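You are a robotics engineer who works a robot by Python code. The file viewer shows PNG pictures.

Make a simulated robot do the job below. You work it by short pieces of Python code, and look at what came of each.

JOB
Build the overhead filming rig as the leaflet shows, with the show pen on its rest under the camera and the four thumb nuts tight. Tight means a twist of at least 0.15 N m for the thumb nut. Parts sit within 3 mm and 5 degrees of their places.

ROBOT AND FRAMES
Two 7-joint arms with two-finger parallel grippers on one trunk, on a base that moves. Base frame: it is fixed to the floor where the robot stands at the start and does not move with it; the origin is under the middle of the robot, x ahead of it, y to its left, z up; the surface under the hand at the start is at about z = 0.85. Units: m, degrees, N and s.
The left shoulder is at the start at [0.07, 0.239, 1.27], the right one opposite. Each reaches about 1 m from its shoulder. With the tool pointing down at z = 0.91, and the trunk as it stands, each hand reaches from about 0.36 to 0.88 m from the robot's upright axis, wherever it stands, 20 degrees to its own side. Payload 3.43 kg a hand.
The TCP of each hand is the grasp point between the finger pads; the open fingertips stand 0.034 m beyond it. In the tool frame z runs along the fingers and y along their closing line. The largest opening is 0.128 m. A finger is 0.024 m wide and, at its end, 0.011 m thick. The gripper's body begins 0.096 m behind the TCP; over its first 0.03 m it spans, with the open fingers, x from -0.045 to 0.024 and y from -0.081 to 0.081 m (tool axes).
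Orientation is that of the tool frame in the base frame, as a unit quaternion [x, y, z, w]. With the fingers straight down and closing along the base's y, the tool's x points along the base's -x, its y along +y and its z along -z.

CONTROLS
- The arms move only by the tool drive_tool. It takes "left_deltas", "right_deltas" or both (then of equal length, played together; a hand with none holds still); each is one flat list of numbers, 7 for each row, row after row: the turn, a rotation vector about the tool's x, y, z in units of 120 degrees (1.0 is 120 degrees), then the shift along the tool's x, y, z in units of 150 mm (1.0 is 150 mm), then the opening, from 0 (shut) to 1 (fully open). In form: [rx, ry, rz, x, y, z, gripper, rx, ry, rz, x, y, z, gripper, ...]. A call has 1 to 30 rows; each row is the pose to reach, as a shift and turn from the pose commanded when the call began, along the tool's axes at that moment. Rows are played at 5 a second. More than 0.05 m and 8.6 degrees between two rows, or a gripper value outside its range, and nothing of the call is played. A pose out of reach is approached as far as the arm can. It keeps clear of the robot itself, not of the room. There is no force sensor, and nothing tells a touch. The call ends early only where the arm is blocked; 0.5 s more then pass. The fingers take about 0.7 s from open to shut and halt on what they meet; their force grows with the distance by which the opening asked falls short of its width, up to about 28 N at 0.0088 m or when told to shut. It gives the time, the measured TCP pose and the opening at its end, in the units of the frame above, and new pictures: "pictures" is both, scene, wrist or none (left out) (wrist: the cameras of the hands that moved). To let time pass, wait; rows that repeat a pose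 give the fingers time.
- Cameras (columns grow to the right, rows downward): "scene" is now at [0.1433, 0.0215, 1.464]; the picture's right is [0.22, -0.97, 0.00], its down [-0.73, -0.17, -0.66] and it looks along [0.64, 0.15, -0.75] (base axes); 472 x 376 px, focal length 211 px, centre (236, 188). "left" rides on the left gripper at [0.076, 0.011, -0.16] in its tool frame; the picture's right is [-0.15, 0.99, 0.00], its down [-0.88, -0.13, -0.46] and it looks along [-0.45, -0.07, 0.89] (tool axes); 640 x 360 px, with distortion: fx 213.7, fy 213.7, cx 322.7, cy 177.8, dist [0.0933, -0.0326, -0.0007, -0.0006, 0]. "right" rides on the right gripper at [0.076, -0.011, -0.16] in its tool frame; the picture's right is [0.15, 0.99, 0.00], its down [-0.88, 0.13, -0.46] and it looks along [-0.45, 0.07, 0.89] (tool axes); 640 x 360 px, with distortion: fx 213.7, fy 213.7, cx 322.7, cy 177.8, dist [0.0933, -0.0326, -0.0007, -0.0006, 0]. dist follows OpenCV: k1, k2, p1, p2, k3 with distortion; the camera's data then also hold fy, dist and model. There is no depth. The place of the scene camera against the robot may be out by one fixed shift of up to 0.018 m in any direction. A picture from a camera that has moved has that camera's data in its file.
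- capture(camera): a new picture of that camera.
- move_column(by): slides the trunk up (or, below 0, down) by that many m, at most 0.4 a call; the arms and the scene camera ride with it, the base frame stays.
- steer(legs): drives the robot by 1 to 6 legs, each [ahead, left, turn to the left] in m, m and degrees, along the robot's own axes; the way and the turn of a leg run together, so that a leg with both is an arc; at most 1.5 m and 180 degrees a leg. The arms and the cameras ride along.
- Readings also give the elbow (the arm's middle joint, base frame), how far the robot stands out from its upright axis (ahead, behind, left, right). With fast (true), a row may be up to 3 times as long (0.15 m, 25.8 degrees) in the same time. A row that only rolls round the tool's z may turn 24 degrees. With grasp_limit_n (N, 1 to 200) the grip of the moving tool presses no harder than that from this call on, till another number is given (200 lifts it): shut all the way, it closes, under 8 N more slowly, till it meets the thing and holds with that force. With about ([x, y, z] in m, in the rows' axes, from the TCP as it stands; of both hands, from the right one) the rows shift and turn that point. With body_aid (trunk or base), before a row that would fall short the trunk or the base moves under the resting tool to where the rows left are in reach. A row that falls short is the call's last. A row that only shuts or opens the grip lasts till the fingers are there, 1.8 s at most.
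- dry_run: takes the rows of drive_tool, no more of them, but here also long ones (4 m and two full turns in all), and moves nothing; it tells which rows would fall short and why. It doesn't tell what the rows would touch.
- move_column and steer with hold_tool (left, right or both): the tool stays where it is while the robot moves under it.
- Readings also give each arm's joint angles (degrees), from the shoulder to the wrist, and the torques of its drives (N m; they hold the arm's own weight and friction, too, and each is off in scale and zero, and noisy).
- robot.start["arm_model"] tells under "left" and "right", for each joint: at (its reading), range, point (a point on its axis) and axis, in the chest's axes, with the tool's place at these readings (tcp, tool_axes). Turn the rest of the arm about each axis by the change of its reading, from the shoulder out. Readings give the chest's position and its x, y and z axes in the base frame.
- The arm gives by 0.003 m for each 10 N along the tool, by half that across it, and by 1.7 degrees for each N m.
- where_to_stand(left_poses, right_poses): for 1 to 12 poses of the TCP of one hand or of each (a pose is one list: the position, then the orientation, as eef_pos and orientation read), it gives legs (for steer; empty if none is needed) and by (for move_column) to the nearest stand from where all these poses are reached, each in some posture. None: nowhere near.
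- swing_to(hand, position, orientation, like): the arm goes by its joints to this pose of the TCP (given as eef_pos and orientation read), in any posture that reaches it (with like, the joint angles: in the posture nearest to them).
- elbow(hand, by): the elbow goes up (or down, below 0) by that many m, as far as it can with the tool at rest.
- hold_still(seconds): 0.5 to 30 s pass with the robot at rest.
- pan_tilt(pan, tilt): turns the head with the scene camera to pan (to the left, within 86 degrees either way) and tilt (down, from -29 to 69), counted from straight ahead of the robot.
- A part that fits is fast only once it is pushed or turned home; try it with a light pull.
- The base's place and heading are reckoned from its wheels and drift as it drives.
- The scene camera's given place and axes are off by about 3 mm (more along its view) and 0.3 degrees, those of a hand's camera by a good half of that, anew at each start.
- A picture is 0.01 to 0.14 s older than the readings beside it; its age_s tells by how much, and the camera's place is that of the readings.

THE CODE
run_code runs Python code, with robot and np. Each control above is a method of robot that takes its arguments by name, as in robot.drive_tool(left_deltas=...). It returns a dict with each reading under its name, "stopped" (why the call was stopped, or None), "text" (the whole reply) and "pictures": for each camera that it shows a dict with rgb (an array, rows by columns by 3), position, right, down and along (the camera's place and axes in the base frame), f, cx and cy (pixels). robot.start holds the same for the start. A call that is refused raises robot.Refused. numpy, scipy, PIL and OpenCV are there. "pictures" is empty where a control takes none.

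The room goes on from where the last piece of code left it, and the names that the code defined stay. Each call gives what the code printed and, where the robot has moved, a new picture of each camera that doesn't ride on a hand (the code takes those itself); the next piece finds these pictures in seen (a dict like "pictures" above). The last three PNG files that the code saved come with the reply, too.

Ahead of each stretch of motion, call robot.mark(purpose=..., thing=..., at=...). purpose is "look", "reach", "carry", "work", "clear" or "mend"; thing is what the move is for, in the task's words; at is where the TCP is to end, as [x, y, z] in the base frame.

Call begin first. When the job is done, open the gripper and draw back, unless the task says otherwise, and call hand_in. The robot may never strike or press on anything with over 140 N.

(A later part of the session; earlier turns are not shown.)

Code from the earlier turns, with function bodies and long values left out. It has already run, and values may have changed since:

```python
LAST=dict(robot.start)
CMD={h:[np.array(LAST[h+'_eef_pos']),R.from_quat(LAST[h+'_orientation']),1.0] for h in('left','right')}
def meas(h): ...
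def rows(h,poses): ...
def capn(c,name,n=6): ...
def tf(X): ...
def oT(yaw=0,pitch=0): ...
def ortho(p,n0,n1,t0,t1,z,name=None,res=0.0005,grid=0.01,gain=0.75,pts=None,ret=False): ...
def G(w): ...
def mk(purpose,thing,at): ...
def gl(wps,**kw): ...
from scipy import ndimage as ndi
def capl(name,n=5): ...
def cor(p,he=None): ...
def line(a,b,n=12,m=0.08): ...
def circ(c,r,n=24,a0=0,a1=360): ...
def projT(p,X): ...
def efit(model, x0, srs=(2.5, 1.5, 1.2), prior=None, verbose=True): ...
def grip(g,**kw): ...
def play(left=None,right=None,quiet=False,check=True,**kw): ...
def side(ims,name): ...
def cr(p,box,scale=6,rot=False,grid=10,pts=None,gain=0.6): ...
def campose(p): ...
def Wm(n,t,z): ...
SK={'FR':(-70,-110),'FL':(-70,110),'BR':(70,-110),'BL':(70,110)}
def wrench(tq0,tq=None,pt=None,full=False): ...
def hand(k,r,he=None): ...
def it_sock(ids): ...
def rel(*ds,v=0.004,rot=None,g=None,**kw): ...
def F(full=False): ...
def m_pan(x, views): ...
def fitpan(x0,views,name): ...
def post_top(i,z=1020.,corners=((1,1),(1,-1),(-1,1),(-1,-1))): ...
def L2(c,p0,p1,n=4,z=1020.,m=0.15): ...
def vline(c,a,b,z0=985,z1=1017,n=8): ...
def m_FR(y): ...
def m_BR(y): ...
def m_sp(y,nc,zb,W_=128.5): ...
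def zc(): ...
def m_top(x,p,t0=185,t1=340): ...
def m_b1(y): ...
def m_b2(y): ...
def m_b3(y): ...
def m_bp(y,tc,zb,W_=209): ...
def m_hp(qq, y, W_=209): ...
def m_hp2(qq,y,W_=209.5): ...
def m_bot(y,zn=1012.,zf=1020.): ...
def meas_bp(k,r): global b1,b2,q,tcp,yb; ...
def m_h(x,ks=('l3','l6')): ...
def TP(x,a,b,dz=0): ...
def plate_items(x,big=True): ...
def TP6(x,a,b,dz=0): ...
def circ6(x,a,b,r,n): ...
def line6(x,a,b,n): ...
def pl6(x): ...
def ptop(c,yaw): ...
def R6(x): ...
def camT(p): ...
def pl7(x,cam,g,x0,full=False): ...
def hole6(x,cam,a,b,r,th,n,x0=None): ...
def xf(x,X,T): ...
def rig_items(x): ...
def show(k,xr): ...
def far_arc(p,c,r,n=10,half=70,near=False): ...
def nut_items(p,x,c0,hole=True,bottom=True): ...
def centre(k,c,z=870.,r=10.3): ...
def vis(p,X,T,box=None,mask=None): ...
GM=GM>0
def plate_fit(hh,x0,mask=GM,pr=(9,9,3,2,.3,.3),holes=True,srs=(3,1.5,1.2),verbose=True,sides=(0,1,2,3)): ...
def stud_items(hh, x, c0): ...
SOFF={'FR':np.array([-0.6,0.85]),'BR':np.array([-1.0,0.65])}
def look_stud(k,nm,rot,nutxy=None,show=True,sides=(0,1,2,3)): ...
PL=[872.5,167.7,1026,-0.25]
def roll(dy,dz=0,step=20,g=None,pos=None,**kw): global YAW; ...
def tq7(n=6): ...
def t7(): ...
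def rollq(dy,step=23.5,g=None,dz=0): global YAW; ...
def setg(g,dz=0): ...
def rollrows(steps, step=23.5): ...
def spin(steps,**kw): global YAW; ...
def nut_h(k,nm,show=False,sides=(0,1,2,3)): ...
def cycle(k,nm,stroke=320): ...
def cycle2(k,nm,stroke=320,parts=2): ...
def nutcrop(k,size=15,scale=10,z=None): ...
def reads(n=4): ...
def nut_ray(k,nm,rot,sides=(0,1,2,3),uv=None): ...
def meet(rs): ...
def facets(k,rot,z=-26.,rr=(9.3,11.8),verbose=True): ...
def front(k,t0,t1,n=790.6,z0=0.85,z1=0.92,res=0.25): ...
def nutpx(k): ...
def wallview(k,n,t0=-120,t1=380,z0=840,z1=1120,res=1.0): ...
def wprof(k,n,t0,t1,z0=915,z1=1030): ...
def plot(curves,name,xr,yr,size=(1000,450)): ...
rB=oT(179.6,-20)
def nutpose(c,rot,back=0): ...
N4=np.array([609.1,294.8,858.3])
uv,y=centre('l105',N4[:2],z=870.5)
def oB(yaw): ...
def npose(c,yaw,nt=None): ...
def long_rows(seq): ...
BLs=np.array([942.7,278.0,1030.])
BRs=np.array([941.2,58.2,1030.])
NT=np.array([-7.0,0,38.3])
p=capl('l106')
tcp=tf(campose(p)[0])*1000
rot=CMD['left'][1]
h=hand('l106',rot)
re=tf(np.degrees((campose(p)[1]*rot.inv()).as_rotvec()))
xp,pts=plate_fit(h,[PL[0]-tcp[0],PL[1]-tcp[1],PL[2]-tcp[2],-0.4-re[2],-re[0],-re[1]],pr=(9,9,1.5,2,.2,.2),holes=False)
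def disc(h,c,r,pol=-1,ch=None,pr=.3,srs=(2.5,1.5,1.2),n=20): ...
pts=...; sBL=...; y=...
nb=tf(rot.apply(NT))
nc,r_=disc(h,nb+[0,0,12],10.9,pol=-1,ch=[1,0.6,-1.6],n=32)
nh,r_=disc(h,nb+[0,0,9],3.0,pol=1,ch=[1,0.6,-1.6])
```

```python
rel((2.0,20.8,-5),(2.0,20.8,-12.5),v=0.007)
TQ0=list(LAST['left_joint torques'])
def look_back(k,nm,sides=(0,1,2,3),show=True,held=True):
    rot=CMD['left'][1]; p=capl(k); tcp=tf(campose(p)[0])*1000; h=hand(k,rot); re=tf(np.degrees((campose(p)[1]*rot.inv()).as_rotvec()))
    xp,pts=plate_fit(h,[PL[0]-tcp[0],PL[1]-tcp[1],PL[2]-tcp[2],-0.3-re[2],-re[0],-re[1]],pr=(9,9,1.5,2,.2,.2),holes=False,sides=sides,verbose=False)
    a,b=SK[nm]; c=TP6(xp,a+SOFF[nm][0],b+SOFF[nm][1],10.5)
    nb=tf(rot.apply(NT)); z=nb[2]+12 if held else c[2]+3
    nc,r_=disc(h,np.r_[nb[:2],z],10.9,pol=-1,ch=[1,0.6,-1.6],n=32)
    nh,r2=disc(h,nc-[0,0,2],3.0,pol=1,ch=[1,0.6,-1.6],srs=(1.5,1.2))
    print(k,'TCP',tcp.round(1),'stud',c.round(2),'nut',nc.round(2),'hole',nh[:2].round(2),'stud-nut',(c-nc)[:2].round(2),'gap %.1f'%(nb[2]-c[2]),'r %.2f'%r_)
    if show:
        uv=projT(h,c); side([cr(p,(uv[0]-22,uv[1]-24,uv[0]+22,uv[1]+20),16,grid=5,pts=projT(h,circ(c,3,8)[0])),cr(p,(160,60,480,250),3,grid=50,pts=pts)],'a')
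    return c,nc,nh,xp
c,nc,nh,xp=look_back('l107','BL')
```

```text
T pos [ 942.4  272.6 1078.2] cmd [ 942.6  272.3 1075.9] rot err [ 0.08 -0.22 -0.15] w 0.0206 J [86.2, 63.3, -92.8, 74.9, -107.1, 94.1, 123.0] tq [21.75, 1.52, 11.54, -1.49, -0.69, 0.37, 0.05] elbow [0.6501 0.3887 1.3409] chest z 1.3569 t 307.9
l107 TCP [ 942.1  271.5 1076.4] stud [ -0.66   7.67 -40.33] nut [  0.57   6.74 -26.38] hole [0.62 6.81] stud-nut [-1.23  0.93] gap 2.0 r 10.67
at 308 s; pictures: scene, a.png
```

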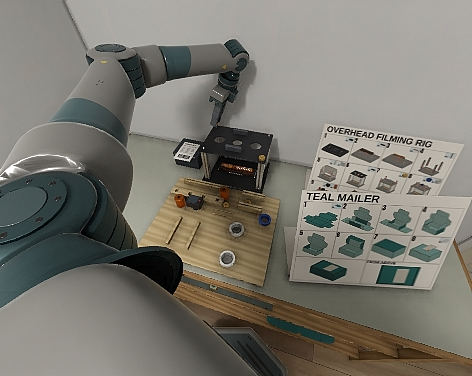

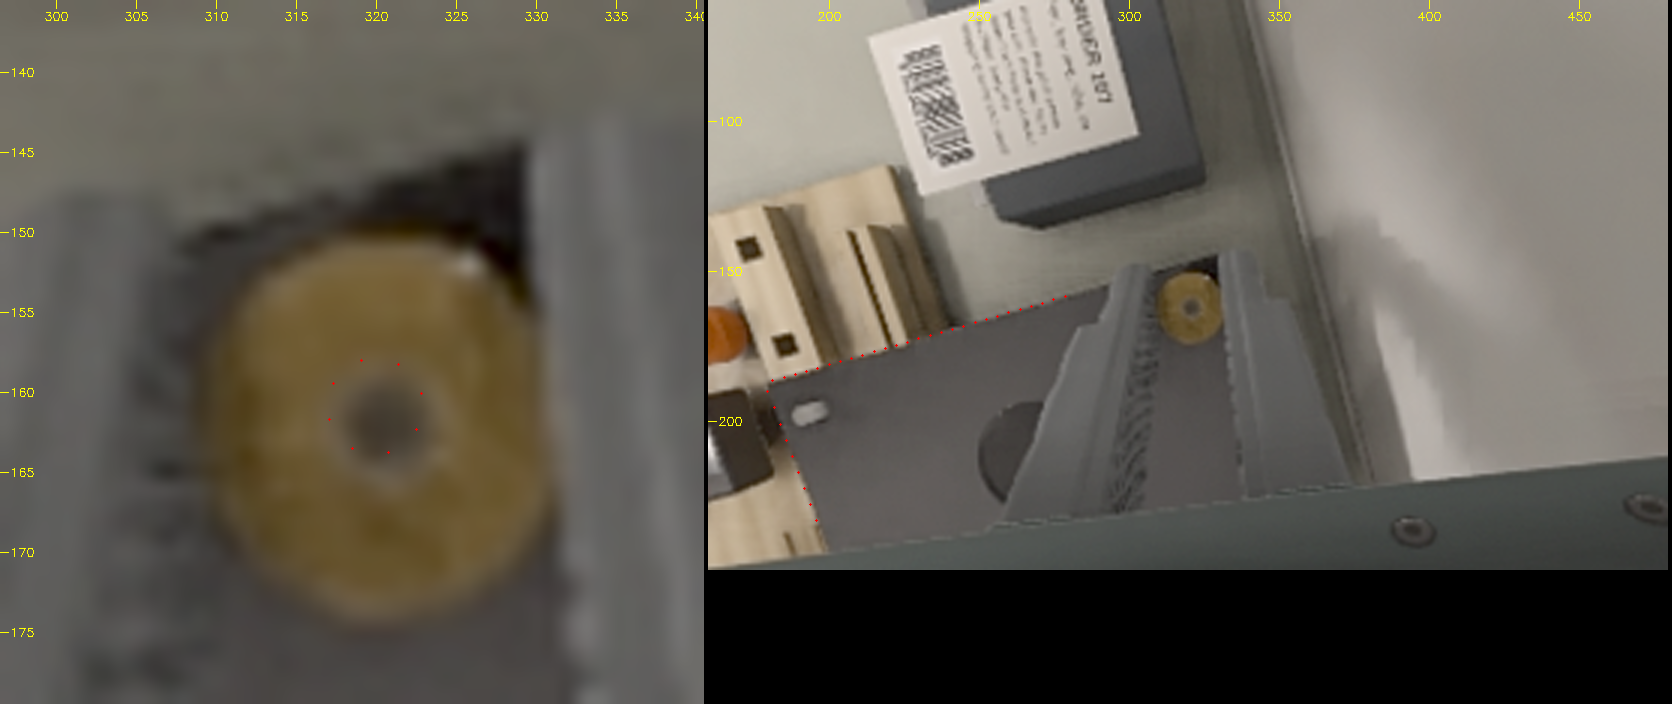

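```python
def BLfit(k,rot,verbose=True):
    p=cor(k); tcp=tf(campose(p)[0])*1000; h=hand(k,rot); re=tf(np.degrees((campose(p)[1]*rot.inv()).as_rotvec())); cam=camT(h)
    x0=np.array([PL[0]-tcp[0],PL[1]-tcp[1],PL[2]-tcp[2],-0.25-re[2],-re[0],-re[1]])
    def items(x):
        it=[(*line(TP6(x,80,125),TP6(x,-82,125),30,0),dict(pol=1)),(*line(TP6(x,-85,122),TP6(x,-85,40),20,0),dict(ch=[1,0.5,-1.1])),(*hole6(x,cam,0,72,21.3,5,48,x0),dict(pol=1))]
        X,T=circ((-70+SOFF['FL'][0],110+SOFF['FL'][1],10.5),3.1,10,100,280); it.append((*xf(x,X,T),dict(pol=-1)))
        return it
    kk=[vis(h,X,T,mask=GM) for X,T,o in items(x0)]
    m=lambda x:[(h,X[q],T[q],o) for (X,T,o),q in zip(items(x),kk) if q.sum()>1]
    x=efit(m,x0,srs=(3,1.5,1.2),prior=(9,9,2,2,.15,.15),verbose=verbose)
    return x,TP6(x,70+SOFF['BL'][0],110+SOFF['BL'][1],10.5),np.concatenate([projT(h,i[1]) for i in m(x)])
xa,ca,pa=BLfit('l106',rot); xb,cb,pb=BLfit('l107',rot); print(ca,sBL,cb,'corrected',cb-ca+sBL,'nut',nc)
side([cr('l106',(175,120,345,250),4,pts=pa),cr('l107',(175,120,345,250),4,pts=pb)],'a')
```

```text
fit [-72.91 -82.27 -69.44  -0.27  -0.09  -1.01] sd [0.33 0.13 1.14 0.08 0.13 0.45] med res 0.12 n=72
fit [ -75.49 -103.2   -58.04    0.26   -0.21    0.12] sd [0.42 0.14 0.82 0.14 0.29 0.15] med res 0.14 n=46
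[ -3.06    27.8572 -57.8871] [  2.595   27.3265 -53.7226] [ -6.4501   7.5982 -48.0979] corrected [ -0.7951   7.0675 -43.9334] nut [  0.574    6.7392 -26.3844]
at 308 s; pictures: a.png
```

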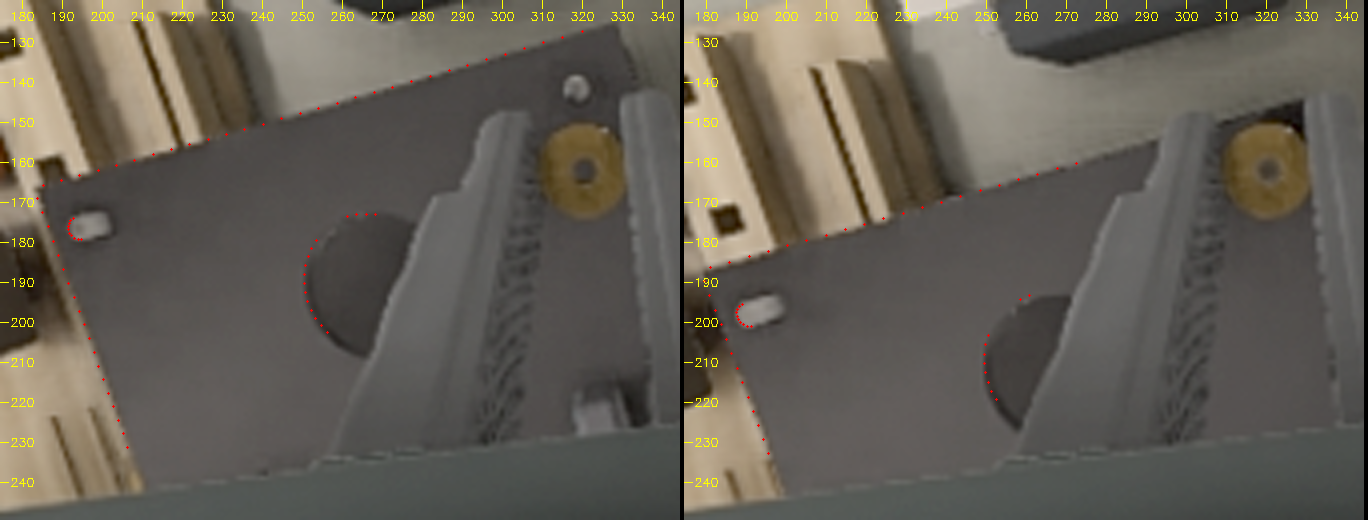

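```python
rel((-1.3,0.8,-1),(-1.3,0.8,-7),v=0.002)
F(); c,nc,nh,xp=look_back('l108','BL')
```

```text
T pos [ 940.4  273.4 1071.2] cmd [ 941.3  273.1 1068.9] rot err [-0.16 -0.3  -0.17] w 0.0206 J [85.5, 63.5, -92.8, 75.1, -107.1, 93.4, 123.2] tq [20.85, 3.19, 10.89, -1.65, -1.18, 0.68, 0.04] elbow [0.6499 0.3882 1.3379] chest z 1.3569 t 309.3
force [ 0.2  2.4 -0.6]
l108 TCP [ 941.5  272.4 1070.6] stud [  0.36   7.47 -34.16] nut [  0.56   6.79 -26.38] hole [0.58 6.83] stud-nut [-0.2   0.67] gap -4.2 r 10.65
at 309 s; pictures: scene, a.png
```

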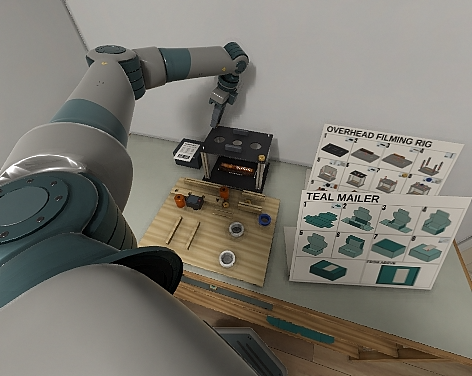

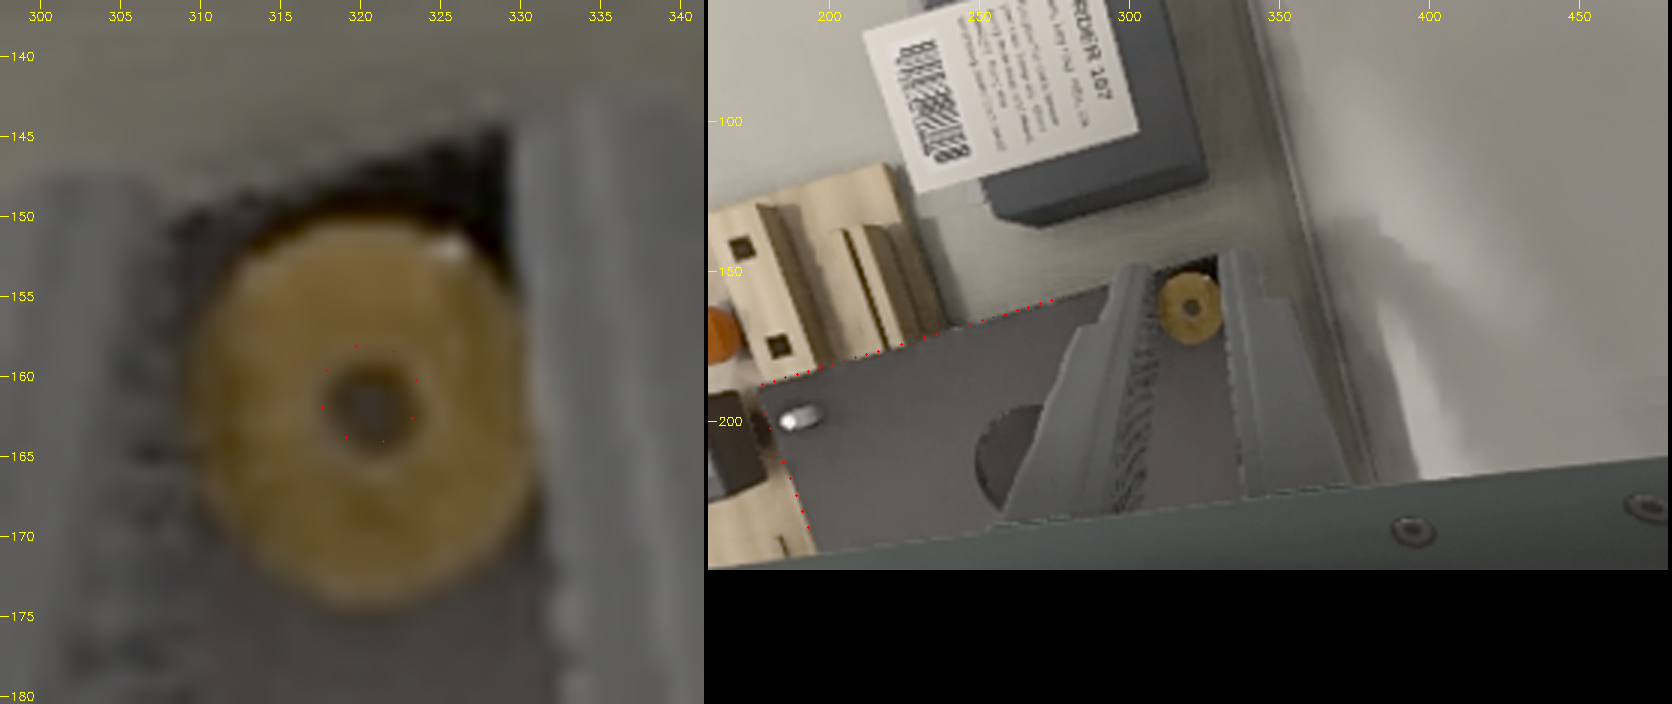

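```python
rel((0,-0.5,-4.2),v=0.002); F()
NT=np.array([-6.7,0,38.4]); YAW=262.
CC=tf(CMD['left'][0]+CMD['left'][1].apply(NT/1000))*1000; print(CC)
def arc(y1,c1=None,g=None,step=8.4):
    # rows of a turn about the nut's upright axis, from the current yaw to y1
    c0=CC; c1=c0 if c1 is None else np.array(c1,float); n=int(np.ceil(abs(y1-YAW)/step)); g=CMD['left'][2] if g is None else g
    return [(*npose(c0+(c1-c0)*u,YAW+(y1-YAW)*u),g) for u in np.linspace(0,1,n+1)[1:]],c1
def stroke(y1,dc=(0,0,0),pre=None):
    global YAW,CC
    if pre is not None: play(left=[(CMD['left'][0],CMD['left'][1],pre)],quiet=True,check=False)
    seq,c1=arc(y1,CC+np.array(dc)); play(left=seq,quiet=True); YAW=y1; CC=c1
    pm,rm=meas('left'); nb=tf(pm+rm.apply(NT/1000))*1000
    print(' yaw %.0f nut'%YAW,nb.round(1),'cmd',CC.round(1),'J',LAST['left_joint angles'][4:],'tq7 %.2f w %.4f t %.1f'%(t7(),LAST['left_grip_width'],LAST['t']),'F',wrench(TQ0).round(1))
mk('work','thumb nut',CMD['left'][0])
stroke(180,(0,0,-0.25))
c,nc,nh,xp=look_back('l109','BL')
```

```text
T pos [ 941.   271.8 1070.4] cmd [ 941.3  272.6 1064.7] rot err [ 0.   -0.3  -0.17] w 0.0206 J [85.3, 63.2, -92.8, 74.8, -107.2, 93.3, 123.2] tq [19.11, 2.16, 9.99, -1.86, -0.56, 0.26, 0.1] elbow [0.6505 0.3845 1.3387] chest z 1.3563 t 310.4
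force [ 0.3  1.1 -4.9]
[ 942.244   279.413  1026.3086]
 yaw 180 nut [ 943.5  278.3 1032.2] cmd [ 942.2  279.4 1026.1] J [-106.2, 66.1, 46.1] tq7 -0.03 w 0.0206 t 313.0 F [ 2.   1.3 -9.6]
l109 TCP [ 936.6  278.  1069.6] stud [  7.12  -0.05 -33.34] nut [  6.37   0.3  -26.38] hole [6.29 0.47] stud-nut [ 0.75 -0.36] gap -5.0 r 10.80
at 313 s; pictures: scene, a.png
```

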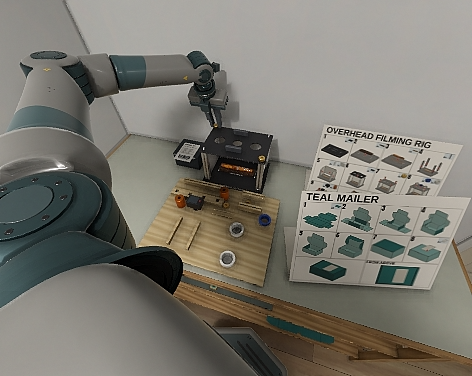

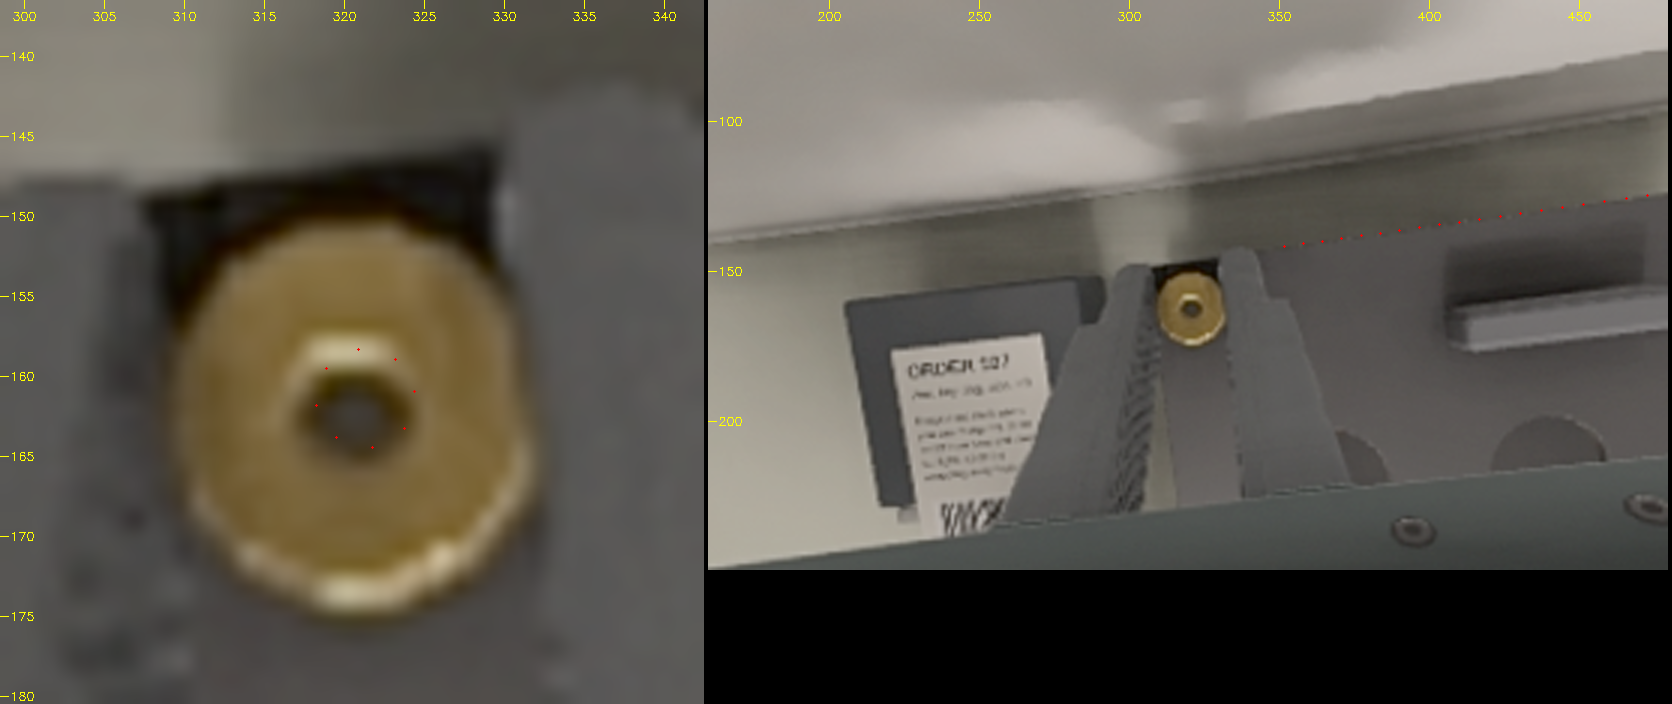

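```python
stroke(98,(0,0,-0.25))
p=capl('l110'); print(tf(campose(p)[0])*1000)
s=capn('scene','s110',6)
stroke(262,(0,0,1.0),pre=G(0.033))
c,nc,nh,xp=look_back('l111','BL',held=False)
side([cr('l110',(0,0,640,360),1.5,grid=50),cr(s,(150,30,290,170),4,gain=0.6)],'b')
```

```text
yaw 98 nut [ 942.2  278.3 1030.4] cmd [ 942.2  279.4 1025.8] J [-70.3, 72.9, -65.8] tq7 -0.04 w 0.0205 t 315.5 F [ 0.2  3.6 -6.7]
[ 941.857   283.5692 1067.9486]
 yaw 262 nut [ 940.8  277.7 1030. ] cmd [ 942.2  279.4 1026.8] J [-106.7, 92.7, 123.6] tq7 0.06 w 0.0328 t 321.2 F [-0.9 -0.2  0.9]
l111 TCP [ 940.8  271.3 1067.7] stud [  0.07   8.37 -30.76] nut [  0.48   7.01 -27.76] hole [0.25 6.84] stud-nut [-0.41  1.36] gap -7.6 r 10.86
at 321 s; pictures: scene, a.png, b.png
```

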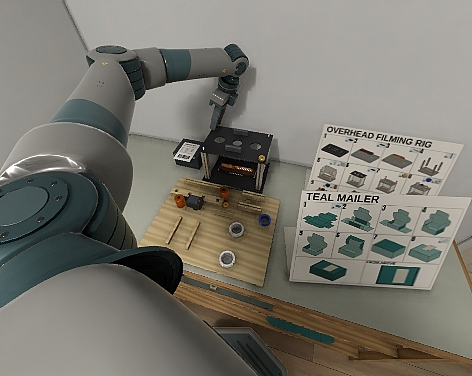

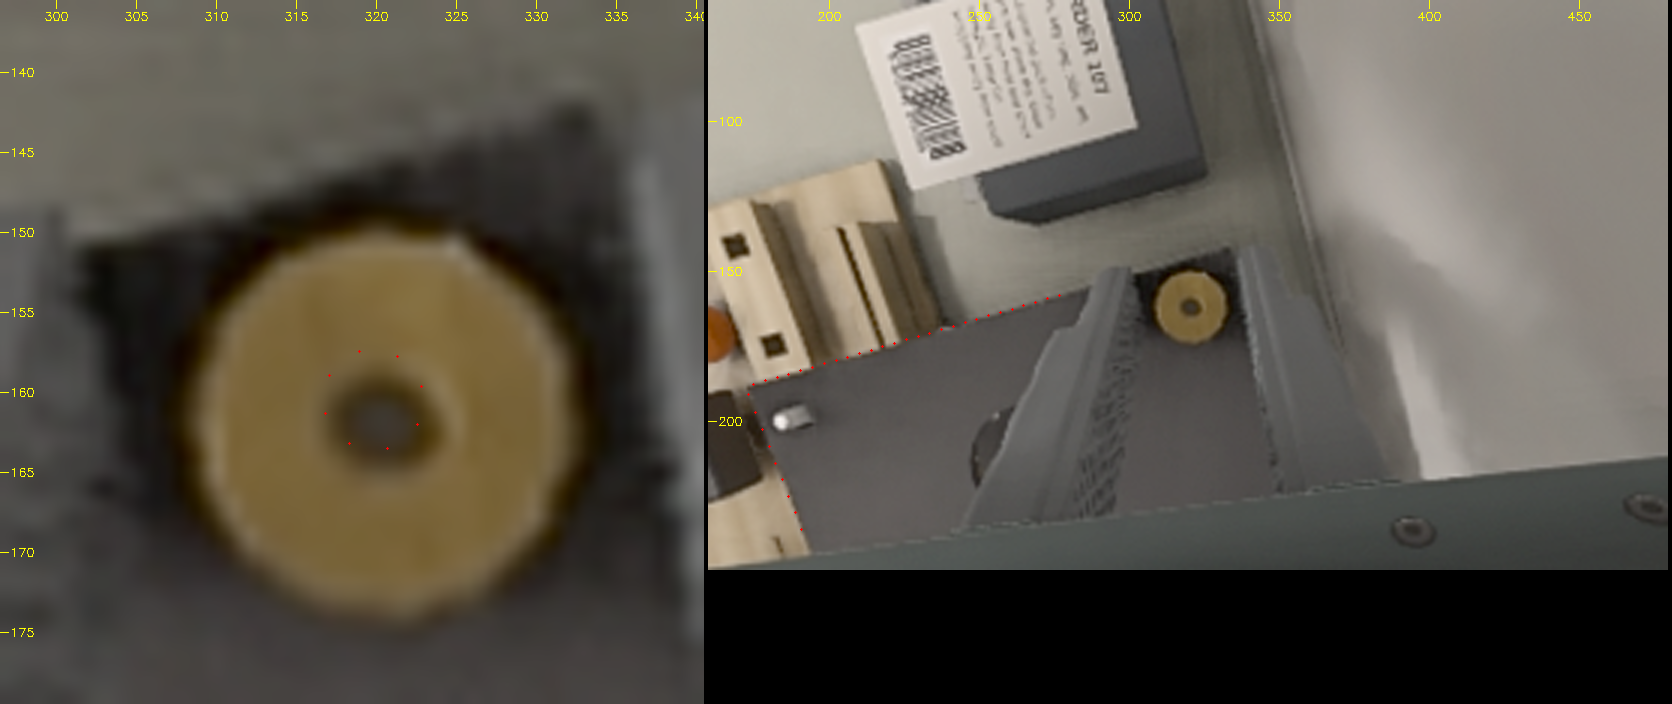

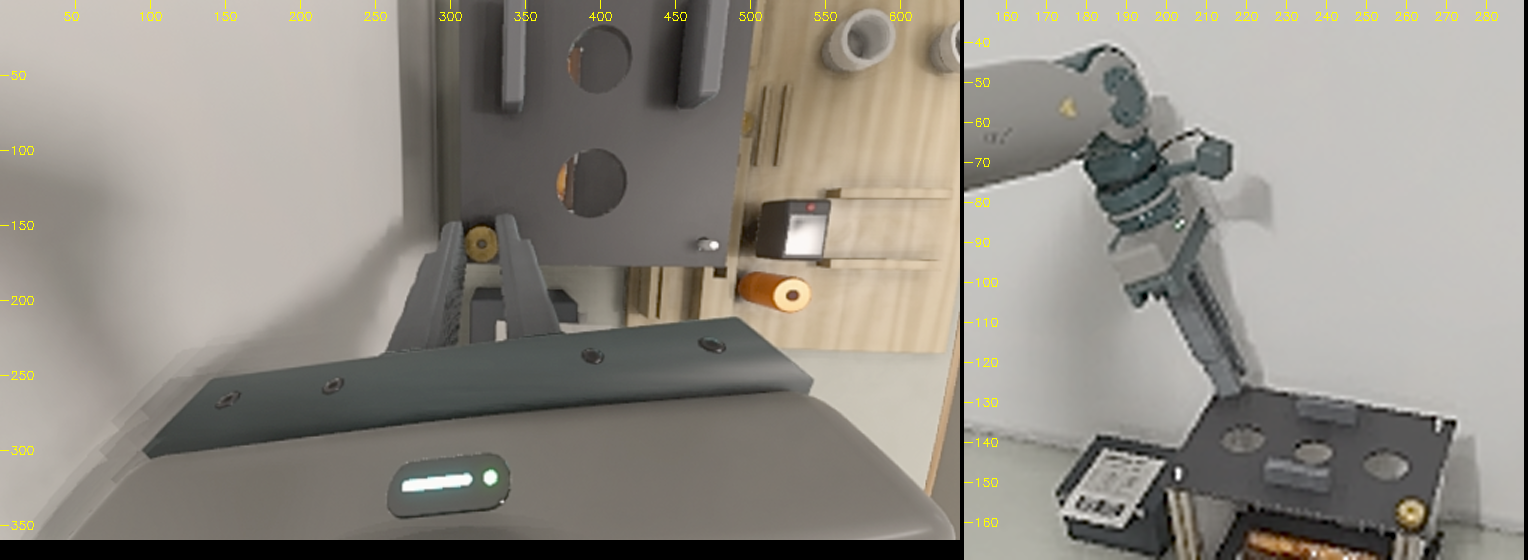

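```python
nst=1
def bcycle(ret=True):
    global nst
    stroke(98,(0,0,-0.5),pre=0); nst+=1
    tight=t7()<-0.11
    if ret and not tight: stroke(262,(0,0,0.15),pre=G(0.033))
    return tight
for i in range(4):
    if bcycle(): break
print(nst)
c,nc,nh,xp=look_back('l112','BL',held=False)
```

```text
yaw 98 nut [ 942.3  277.9 1029.2] cmd [ 942.2  279.4 1026.3] J [-69.7, 72.1, -65.9] tq7 -0.14 w 0.0208 t 326.8 F [-1.8  3.3 -4.1]
2
l112 TCP [ 942.   282.9 1067.2] stud [  2.66  -6.77 -28.49] nut [  1.28  -6.09 -25.49] hole [ 1.33 -5.94] stud-nut [ 1.37 -0.68] gap -9.9 r 10.59
at 327 s; pictures: scene, a.png
```

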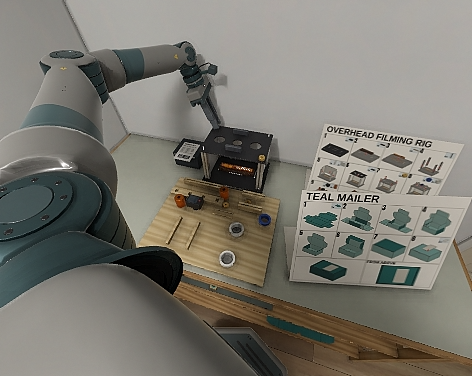

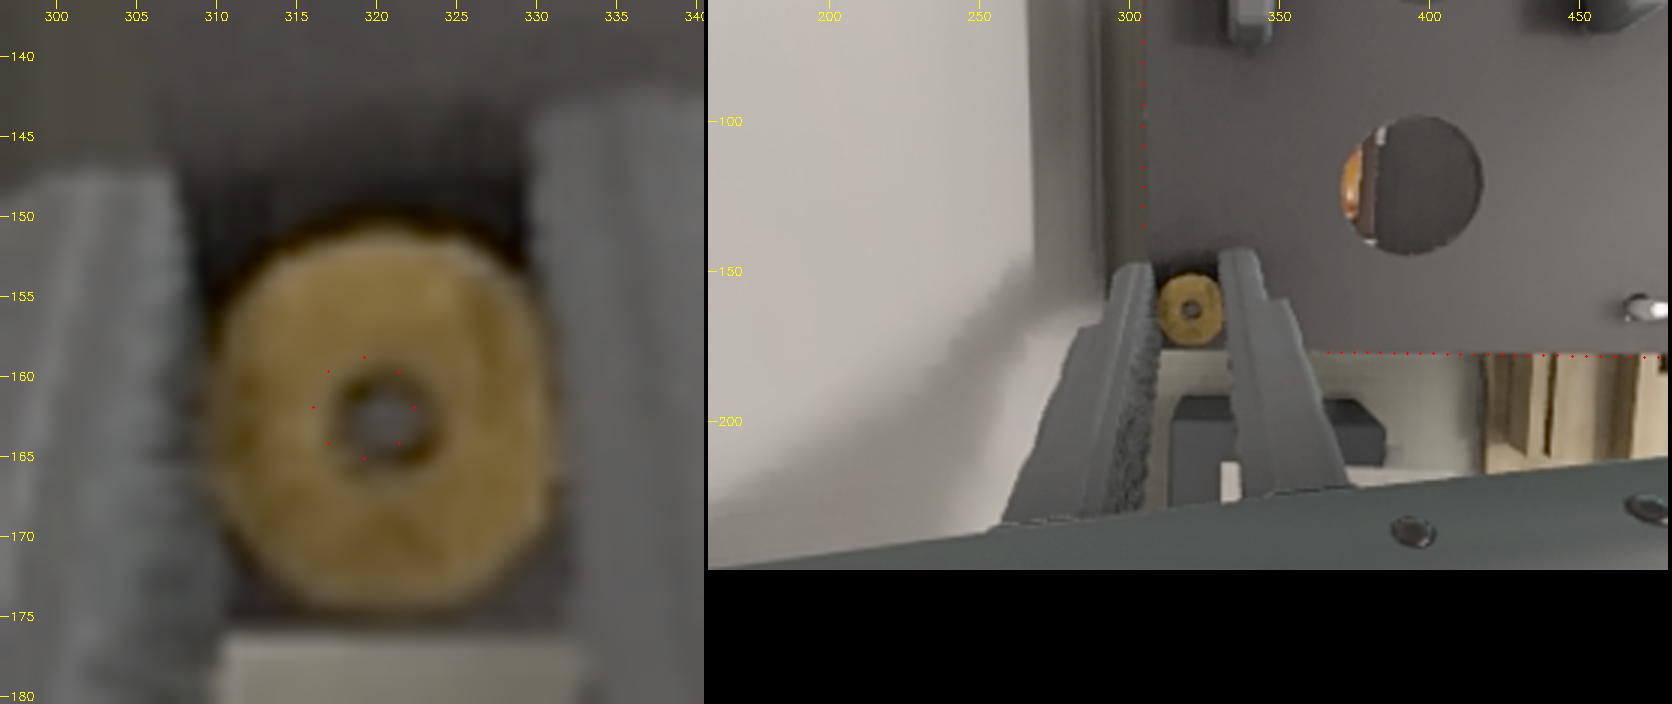

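```python
def phase(k,rot,z=-27.):
    h=hand(k,rot); nb=tf(rot.apply(NT))
    nc,r_=disc(h,np.r_[nb[:2],z],10.9,pol=-1,ch=[1,0.6,-1.6],n=32)
    a=np.radians(np.arange(0,360,2.)); rs=np.linspace(r_-0.8,r_+0.8,9)
    X=np.stack([nc[0]+rs[:,None]*np.cos(a),nc[1]+rs[:,None]*np.sin(a),np.full((9,len(a)),z)],-1)
    uv=projT(h,X); im=h['rgb'].astype(float); out=[]
    for ch in((1,0,-1),(0.4,0.5,0.1)):
        v=ndi.map_coordinates(im@np.array(ch),[uv[...,1],uv[...,0]],order=3).mean(0); v=(v-ndi.gaussian_filter1d(v,8,mode='wrap'))/v.mean()
        Fo=np.fft.rfft(v)[14]/len(v)*2; out+=[abs(Fo),-np.degrees(np.angle(Fo))/14]
    uvc=projT(h,nc); tip=ndi.map_coordinates(im.mean(-1),[[uvc[1]],[uvc[0]]],order=1)[0]
    print('   ',k,'nut',nc[:2].round(2),'r %.2f'%r_,'facets %.3f/%.1f  %.3f/%.1f'%tuple(out),'tip %.0f'%tip)
    return cr(k,(uvc[0]-15,uvc[1]-15,uvc[0]+15,uvc[1]+15),9,grid=0)
ims=[phase('l111',oB(262))]
def back_return(k,dz=0.15,dc=(0,0)):
    stroke(262,(dc[0],dc[1],dz),pre=G(0.033)); capl(k); ims.append(phase(k,oB(262)))
back_return('bl2')
for i in range(4):
    stroke(98,(0,0,-0.5),pre=0); nst+=1; back_return('bl%d'%nst)
side(ims,'a')
```

```text
l111 nut [0.53 7.04] r 10.82 facets 0.026/3.0  0.075/1.4 tip 20
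 yaw 262 nut [ 942.3  278.4 1029.4] cmd [ 942.2  279.4 1026.5] J [-107.2, 93.1, 123.1] tq7 -0.02 w 0.0327 t 332.5 F [-0.5  0.4  0.8]
    bl2 nut [0.37 6.23] r 10.83 facets 0.016/-6.3  0.035/-6.8 tip 23
 yaw 98 nut [ 942.7  277.4 1029.4] cmd [ 942.2  279.4 1026. ] J [-70.5, 72.5, -65.6] tq7 -0.13 w 0.0207 t 337.8 F [-1.6  3.6  0.6]
 yaw 262 nut [ 940.4  278.1 1028.6] cmd [ 942.2  279.4 1026.1] J [-106.6, 92.3, 124.1] tq7 -0.05 w 0.0329 t 343.4 F [ 0.   0.2 -0.4]
    bl3 nut [1.62 6.54] r 10.83 facets 0.015/7.9  0.051/8.1 tip 18
 yaw 98 nut [ 942.5  277.6 1027.4] cmd [ 942.2  279.4 1025.6] J [-69.5, 72.2, -66.1] tq7 -0.03 w 0.0206 t 349.1 F [-1.8  3.6  0.3]
 yaw 262 nut [ 941.6  277.  1027.4] cmd [ 942.2  279.4 1025.8] J [-106.8, 92.3, 123.8] tq7 -0.04 w 0.0328 t 355.0 F [-0.1  0.1 -0.8]
    bl4 nut [0.95 7.39] r 10.82 facets 0.019/-1.2  0.062/-2.1 tip 16
 yaw 98 nut [ 942.4  277.1 1028.4] cmd [ 942.2  279.4 1025.3] J [-69.7, 72.2, -66.3] tq7 -0.09 w 0.0207 t 360.2 F [ 1.4  2.7 -0.9]
 yaw 262 nut [ 940.9  278.4 1028.5] cmd [ 942.2  279.4 1025.4] J [-105.2, 91.8, 123.8] tq7 0.03 w 0.0326 t 365.9 F [-0.9  0.2  0.3]
    bl5 nut [0.55 6.84] r 10.78 facets 0.019/-10.2  0.033/-10.1 tip 19
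 yaw 98 nut [ 942.2  278.1 1028.7] cmd [ 942.2  279.4 1024.9] J [-69.4, 72.0, -65.7] tq7 0.00 w 0.0209 t 371.1 F [-1.5 -0.9 -3.6]
 yaw 262 nut [ 940.9  278.6 1026.7] cmd [ 942.2  279.4 1025.1] J [-106.4, 92.1, 123.7] tq7 0.05 w 0.0329 t 376.5 F [-0.9  0.   0.1]
    bl6 nut [1.11 6.59] r 10.80 facets 0.021/4.1  0.095/3.8 tip 19
at 377 s; pictures: scene, a.png
```

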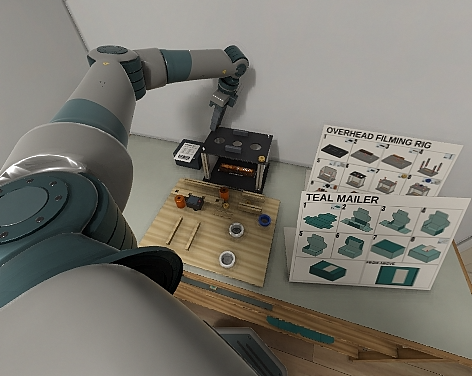

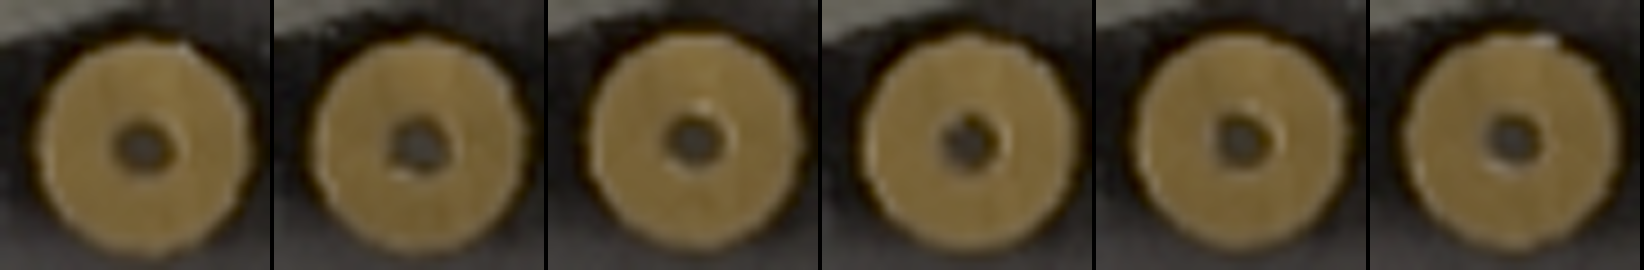

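```python
for i in range(3):
    stroke(98,(0,0,-0.5 if i<2 else -0.3),pre=0); nst+=1; back_return('bl%d'%nst,dz=0.15 if i<2 else 0.2)
side(ims[-5:],'a')
c,nc,nh,xp=look_back('l113','BL',held=False,show=False)
```

```text
yaw 98 nut [ 942.6  277.7 1026.6] cmd [ 942.2  279.4 1024.6] J [-70.1, 72.1, -65.7] tq7 -0.03 w 0.0208 t 381.7 F [-3.2 -0.4 -1.6]
 yaw 262 nut [ 942.5  276.6 1027.3] cmd [ 942.2  279.4 1024.7] J [-105.5, 91.5, 124.0] tq7 -0.06 w 0.0327 t 387.4 F [ 0.3  0.7 -0.8]
    bl7 nut [1.03 6.92] r 10.80 facets 0.022/-5.9  0.039/-3.0 tip 18
 yaw 98 nut [ 941.   277.1 1027. ] cmd [ 942.2  279.4 1024.2] J [-70.3, 71.7, -65.5] tq7 -0.08 w 0.0209 t 392.7 F [-2.6  2.4 -1.8]
 yaw 262 nut [ 943.2  278.3 1026.7] cmd [ 942.2  279.4 1024.4] J [-105.2, 91.4, 123.7] tq7 0.03 w 0.0328 t 398.0 F [-0.4 -0.2  0. ]
    bl8 nut [0.23 6.77] r 10.87 facets 0.024/10.0  0.060/11.7 tip 30
 yaw 98 nut [ 942.   277.9 1027.6] cmd [ 942.2  279.4 1024.1] J [-69.3, 71.6, -65.7] tq7 -0.16 w 0.0210 t 403.2 F [ 0.4 -0.1 -0.2]
 yaw 262 nut [ 941.5  278.2 1026.6] cmd [ 942.2  279.4 1024.3] J [-105.0, 91.4, 123.8] tq7 0.05 w 0.0328 t 408.4 F [-0.4  0.2 -0. ]
    bl9 nut [0.24 6.69] r 10.82 facets 0.020/-7.1  0.084/-6.6 tip 37
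l113 TCP [ 941.7  270.6 1063.1] stud [  0.99   7.47 -26.63] nut [  0.49   6.81 -23.63] hole [0.3  6.83] stud-nut [0.5  0.65] gap -11.7 r 10.65
at 408 s; pictures: scene, a.png
```

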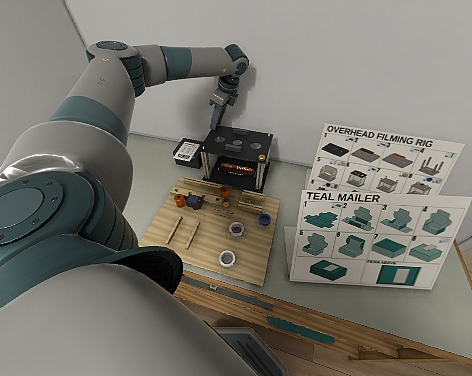

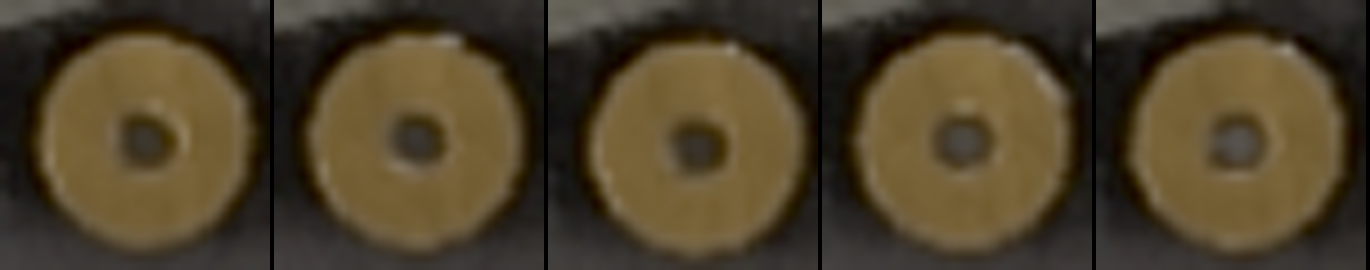

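```python
CC=CC+[0,0,0.5]
stroke(195,(0,0,0),pre=0)
play(left=[(CMD['left'][0],CMD['left'][1],G(0.036))],quiet=True,check=False)
capl('bl10',8); im=phase('bl10',oB(195))
side([ims[-1],im],'a')
side([cr('bl10',(0,0,640,360),2,grid=50)],'b')
```

```text
yaw 195 nut [ 942.   277.  1026.9] cmd [ 942.2  279.4 1024.8] J [-109.2, 70.0, 64.5] tq7 -0.11 w 0.0206 t 411.5 F [ 1.   0.5 -2.6]
    bl10 nut [6.73 1.07] r 10.81 facets 0.017/-9.0  0.053/-7.8 tip 65
at 412 s; pictures: scene, a.png, b.png
```

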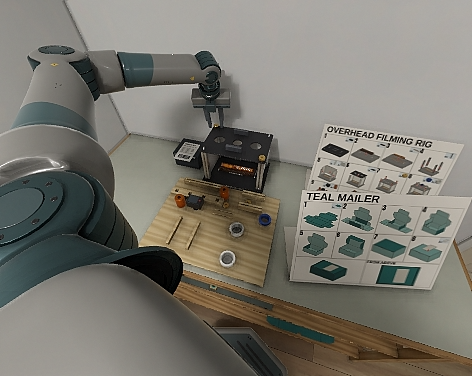

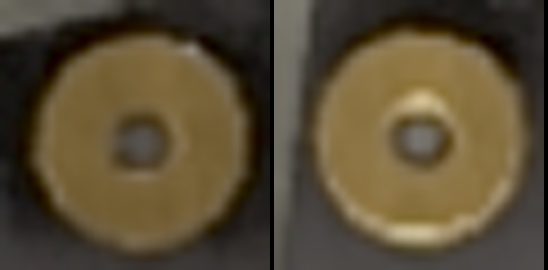

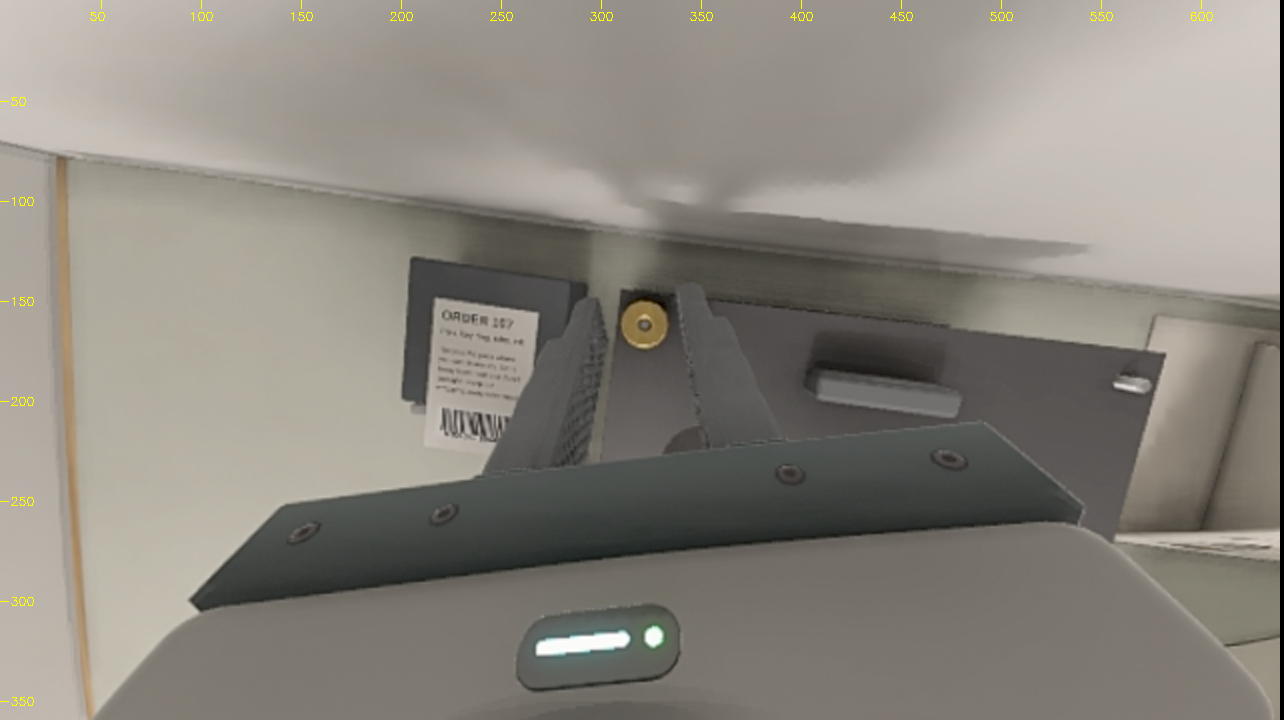

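```python
p0=CMD['left'][0]
mk('clear','thumb nut',p0+Wm(-12,-3,32))
gl([(p0+Wm(-12,-3,32),None,G(0.036))],v=0.016,ease=False)
rN2=oT(252,0); N2=np.array([686.6,161.0]); tang=np.array([np.sin(np.radians(18)),np.cos(np.radians(18))])
P2=N2-1.5*tang
mk('reach','thumb nut',Wm(*P2,895))
gl([(Wm(760,205,1108),oT(225,-8),G(0.03)),(Wm(686,158,1000),oT(250,0),None),(Wm(*P2,948),rN2,G(0.029))],v=0.035,blend=0.04)
p=capl('l114'); tcp=tf(campose(p)[0])*1000; print(tcp,'rot',tf(np.degrees((campose(p)[1]*rN2.inv()).as_rotvec())))
uv,y=centre('l114',N2,z=870.5); print(y)
def fing(c,rot,w,z,th=11):
    out=[]
    for s in(1,-1):
        C=[np.r_[c,z]+tf(rot.apply([a,s*b,0])) for a,b in((12,w/2),(12,w/2+th),(-12,w/2+th),(-12,w/2))]
        out+=[line(C[i],C[(i+1)%4],8,0)[0] for i in range(4)]
    return np.concatenate(out)
side([cr(p,(uv[0]-60,uv[1]-60,uv[0]+70,uv[1]+40),9,pts=np.r_[projT(p,fing(y[:2]-1.5*tang,rN2,21,875)),projT(p,fing(y[:2]-1.5*tang,rN2,29,905,18))])],'b')
```

```text
T pos [ 924.4  274.4 1098.4] cmd [ 923.6  274.6 1095.1] rot err [-0.08 -0.09 -0.1 ] w 0.0357 J [90.6, 78.0, -96.2, 95.0, -108.5, 74.8, 64.3] tq [15.56, -0.38, 12.56, -1.48, -0.62, -0.06, -0.04] elbow [0.5879 0.4742 1.3546] chest z 1.3568 t 414.0
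T pos [686.1 158.1 948.8] cmd [686.1 159.6 948. ] rot err [ 0.07 -0.09 -0.51] w 0.0298 J [75.7, 75.0, -103.1, 121.6, -108.3, 69.3, 150.9] tq [14.54, 5.66, 10.92, 0.78, -0.21, 0.23, -0.02] elbow [0.5921 0.4613 1.3153] chest z 1.3557 t 417.4
[687.1657 160.0495 947.6125] rot [ 0.0126 -0.1211 -0.3614]
[686.7789 163.8594  11.2664]
at 417 s; pictures: scene, b.png
```

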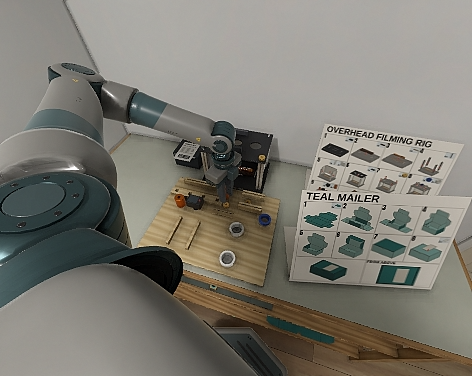

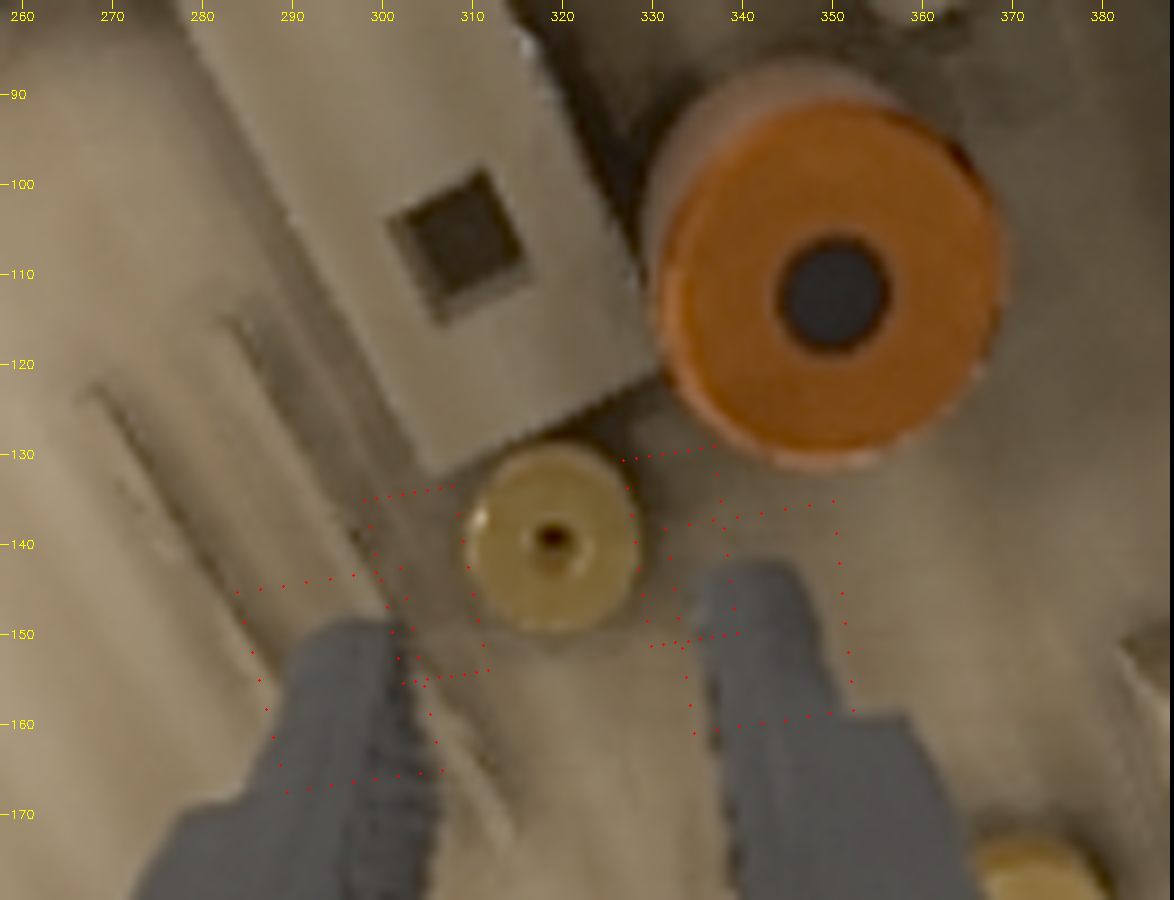

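```python
ims=[ortho(cor(k),0.635,0.705,0.115,0.21,0.863,res=0.0002,ret=True,gain=0.8) for k in('l114','l68','l103')]
side(ims,'a')
ims=[ortho(cor(k),0.635,0.705,0.115,0.21,0.863,res=0.0002,ret=True,gain=0.8) for k in('l62','l102','l72')]
side(ims,'b')
```

```text
at 417 s; pictures: a.png, b.png
```

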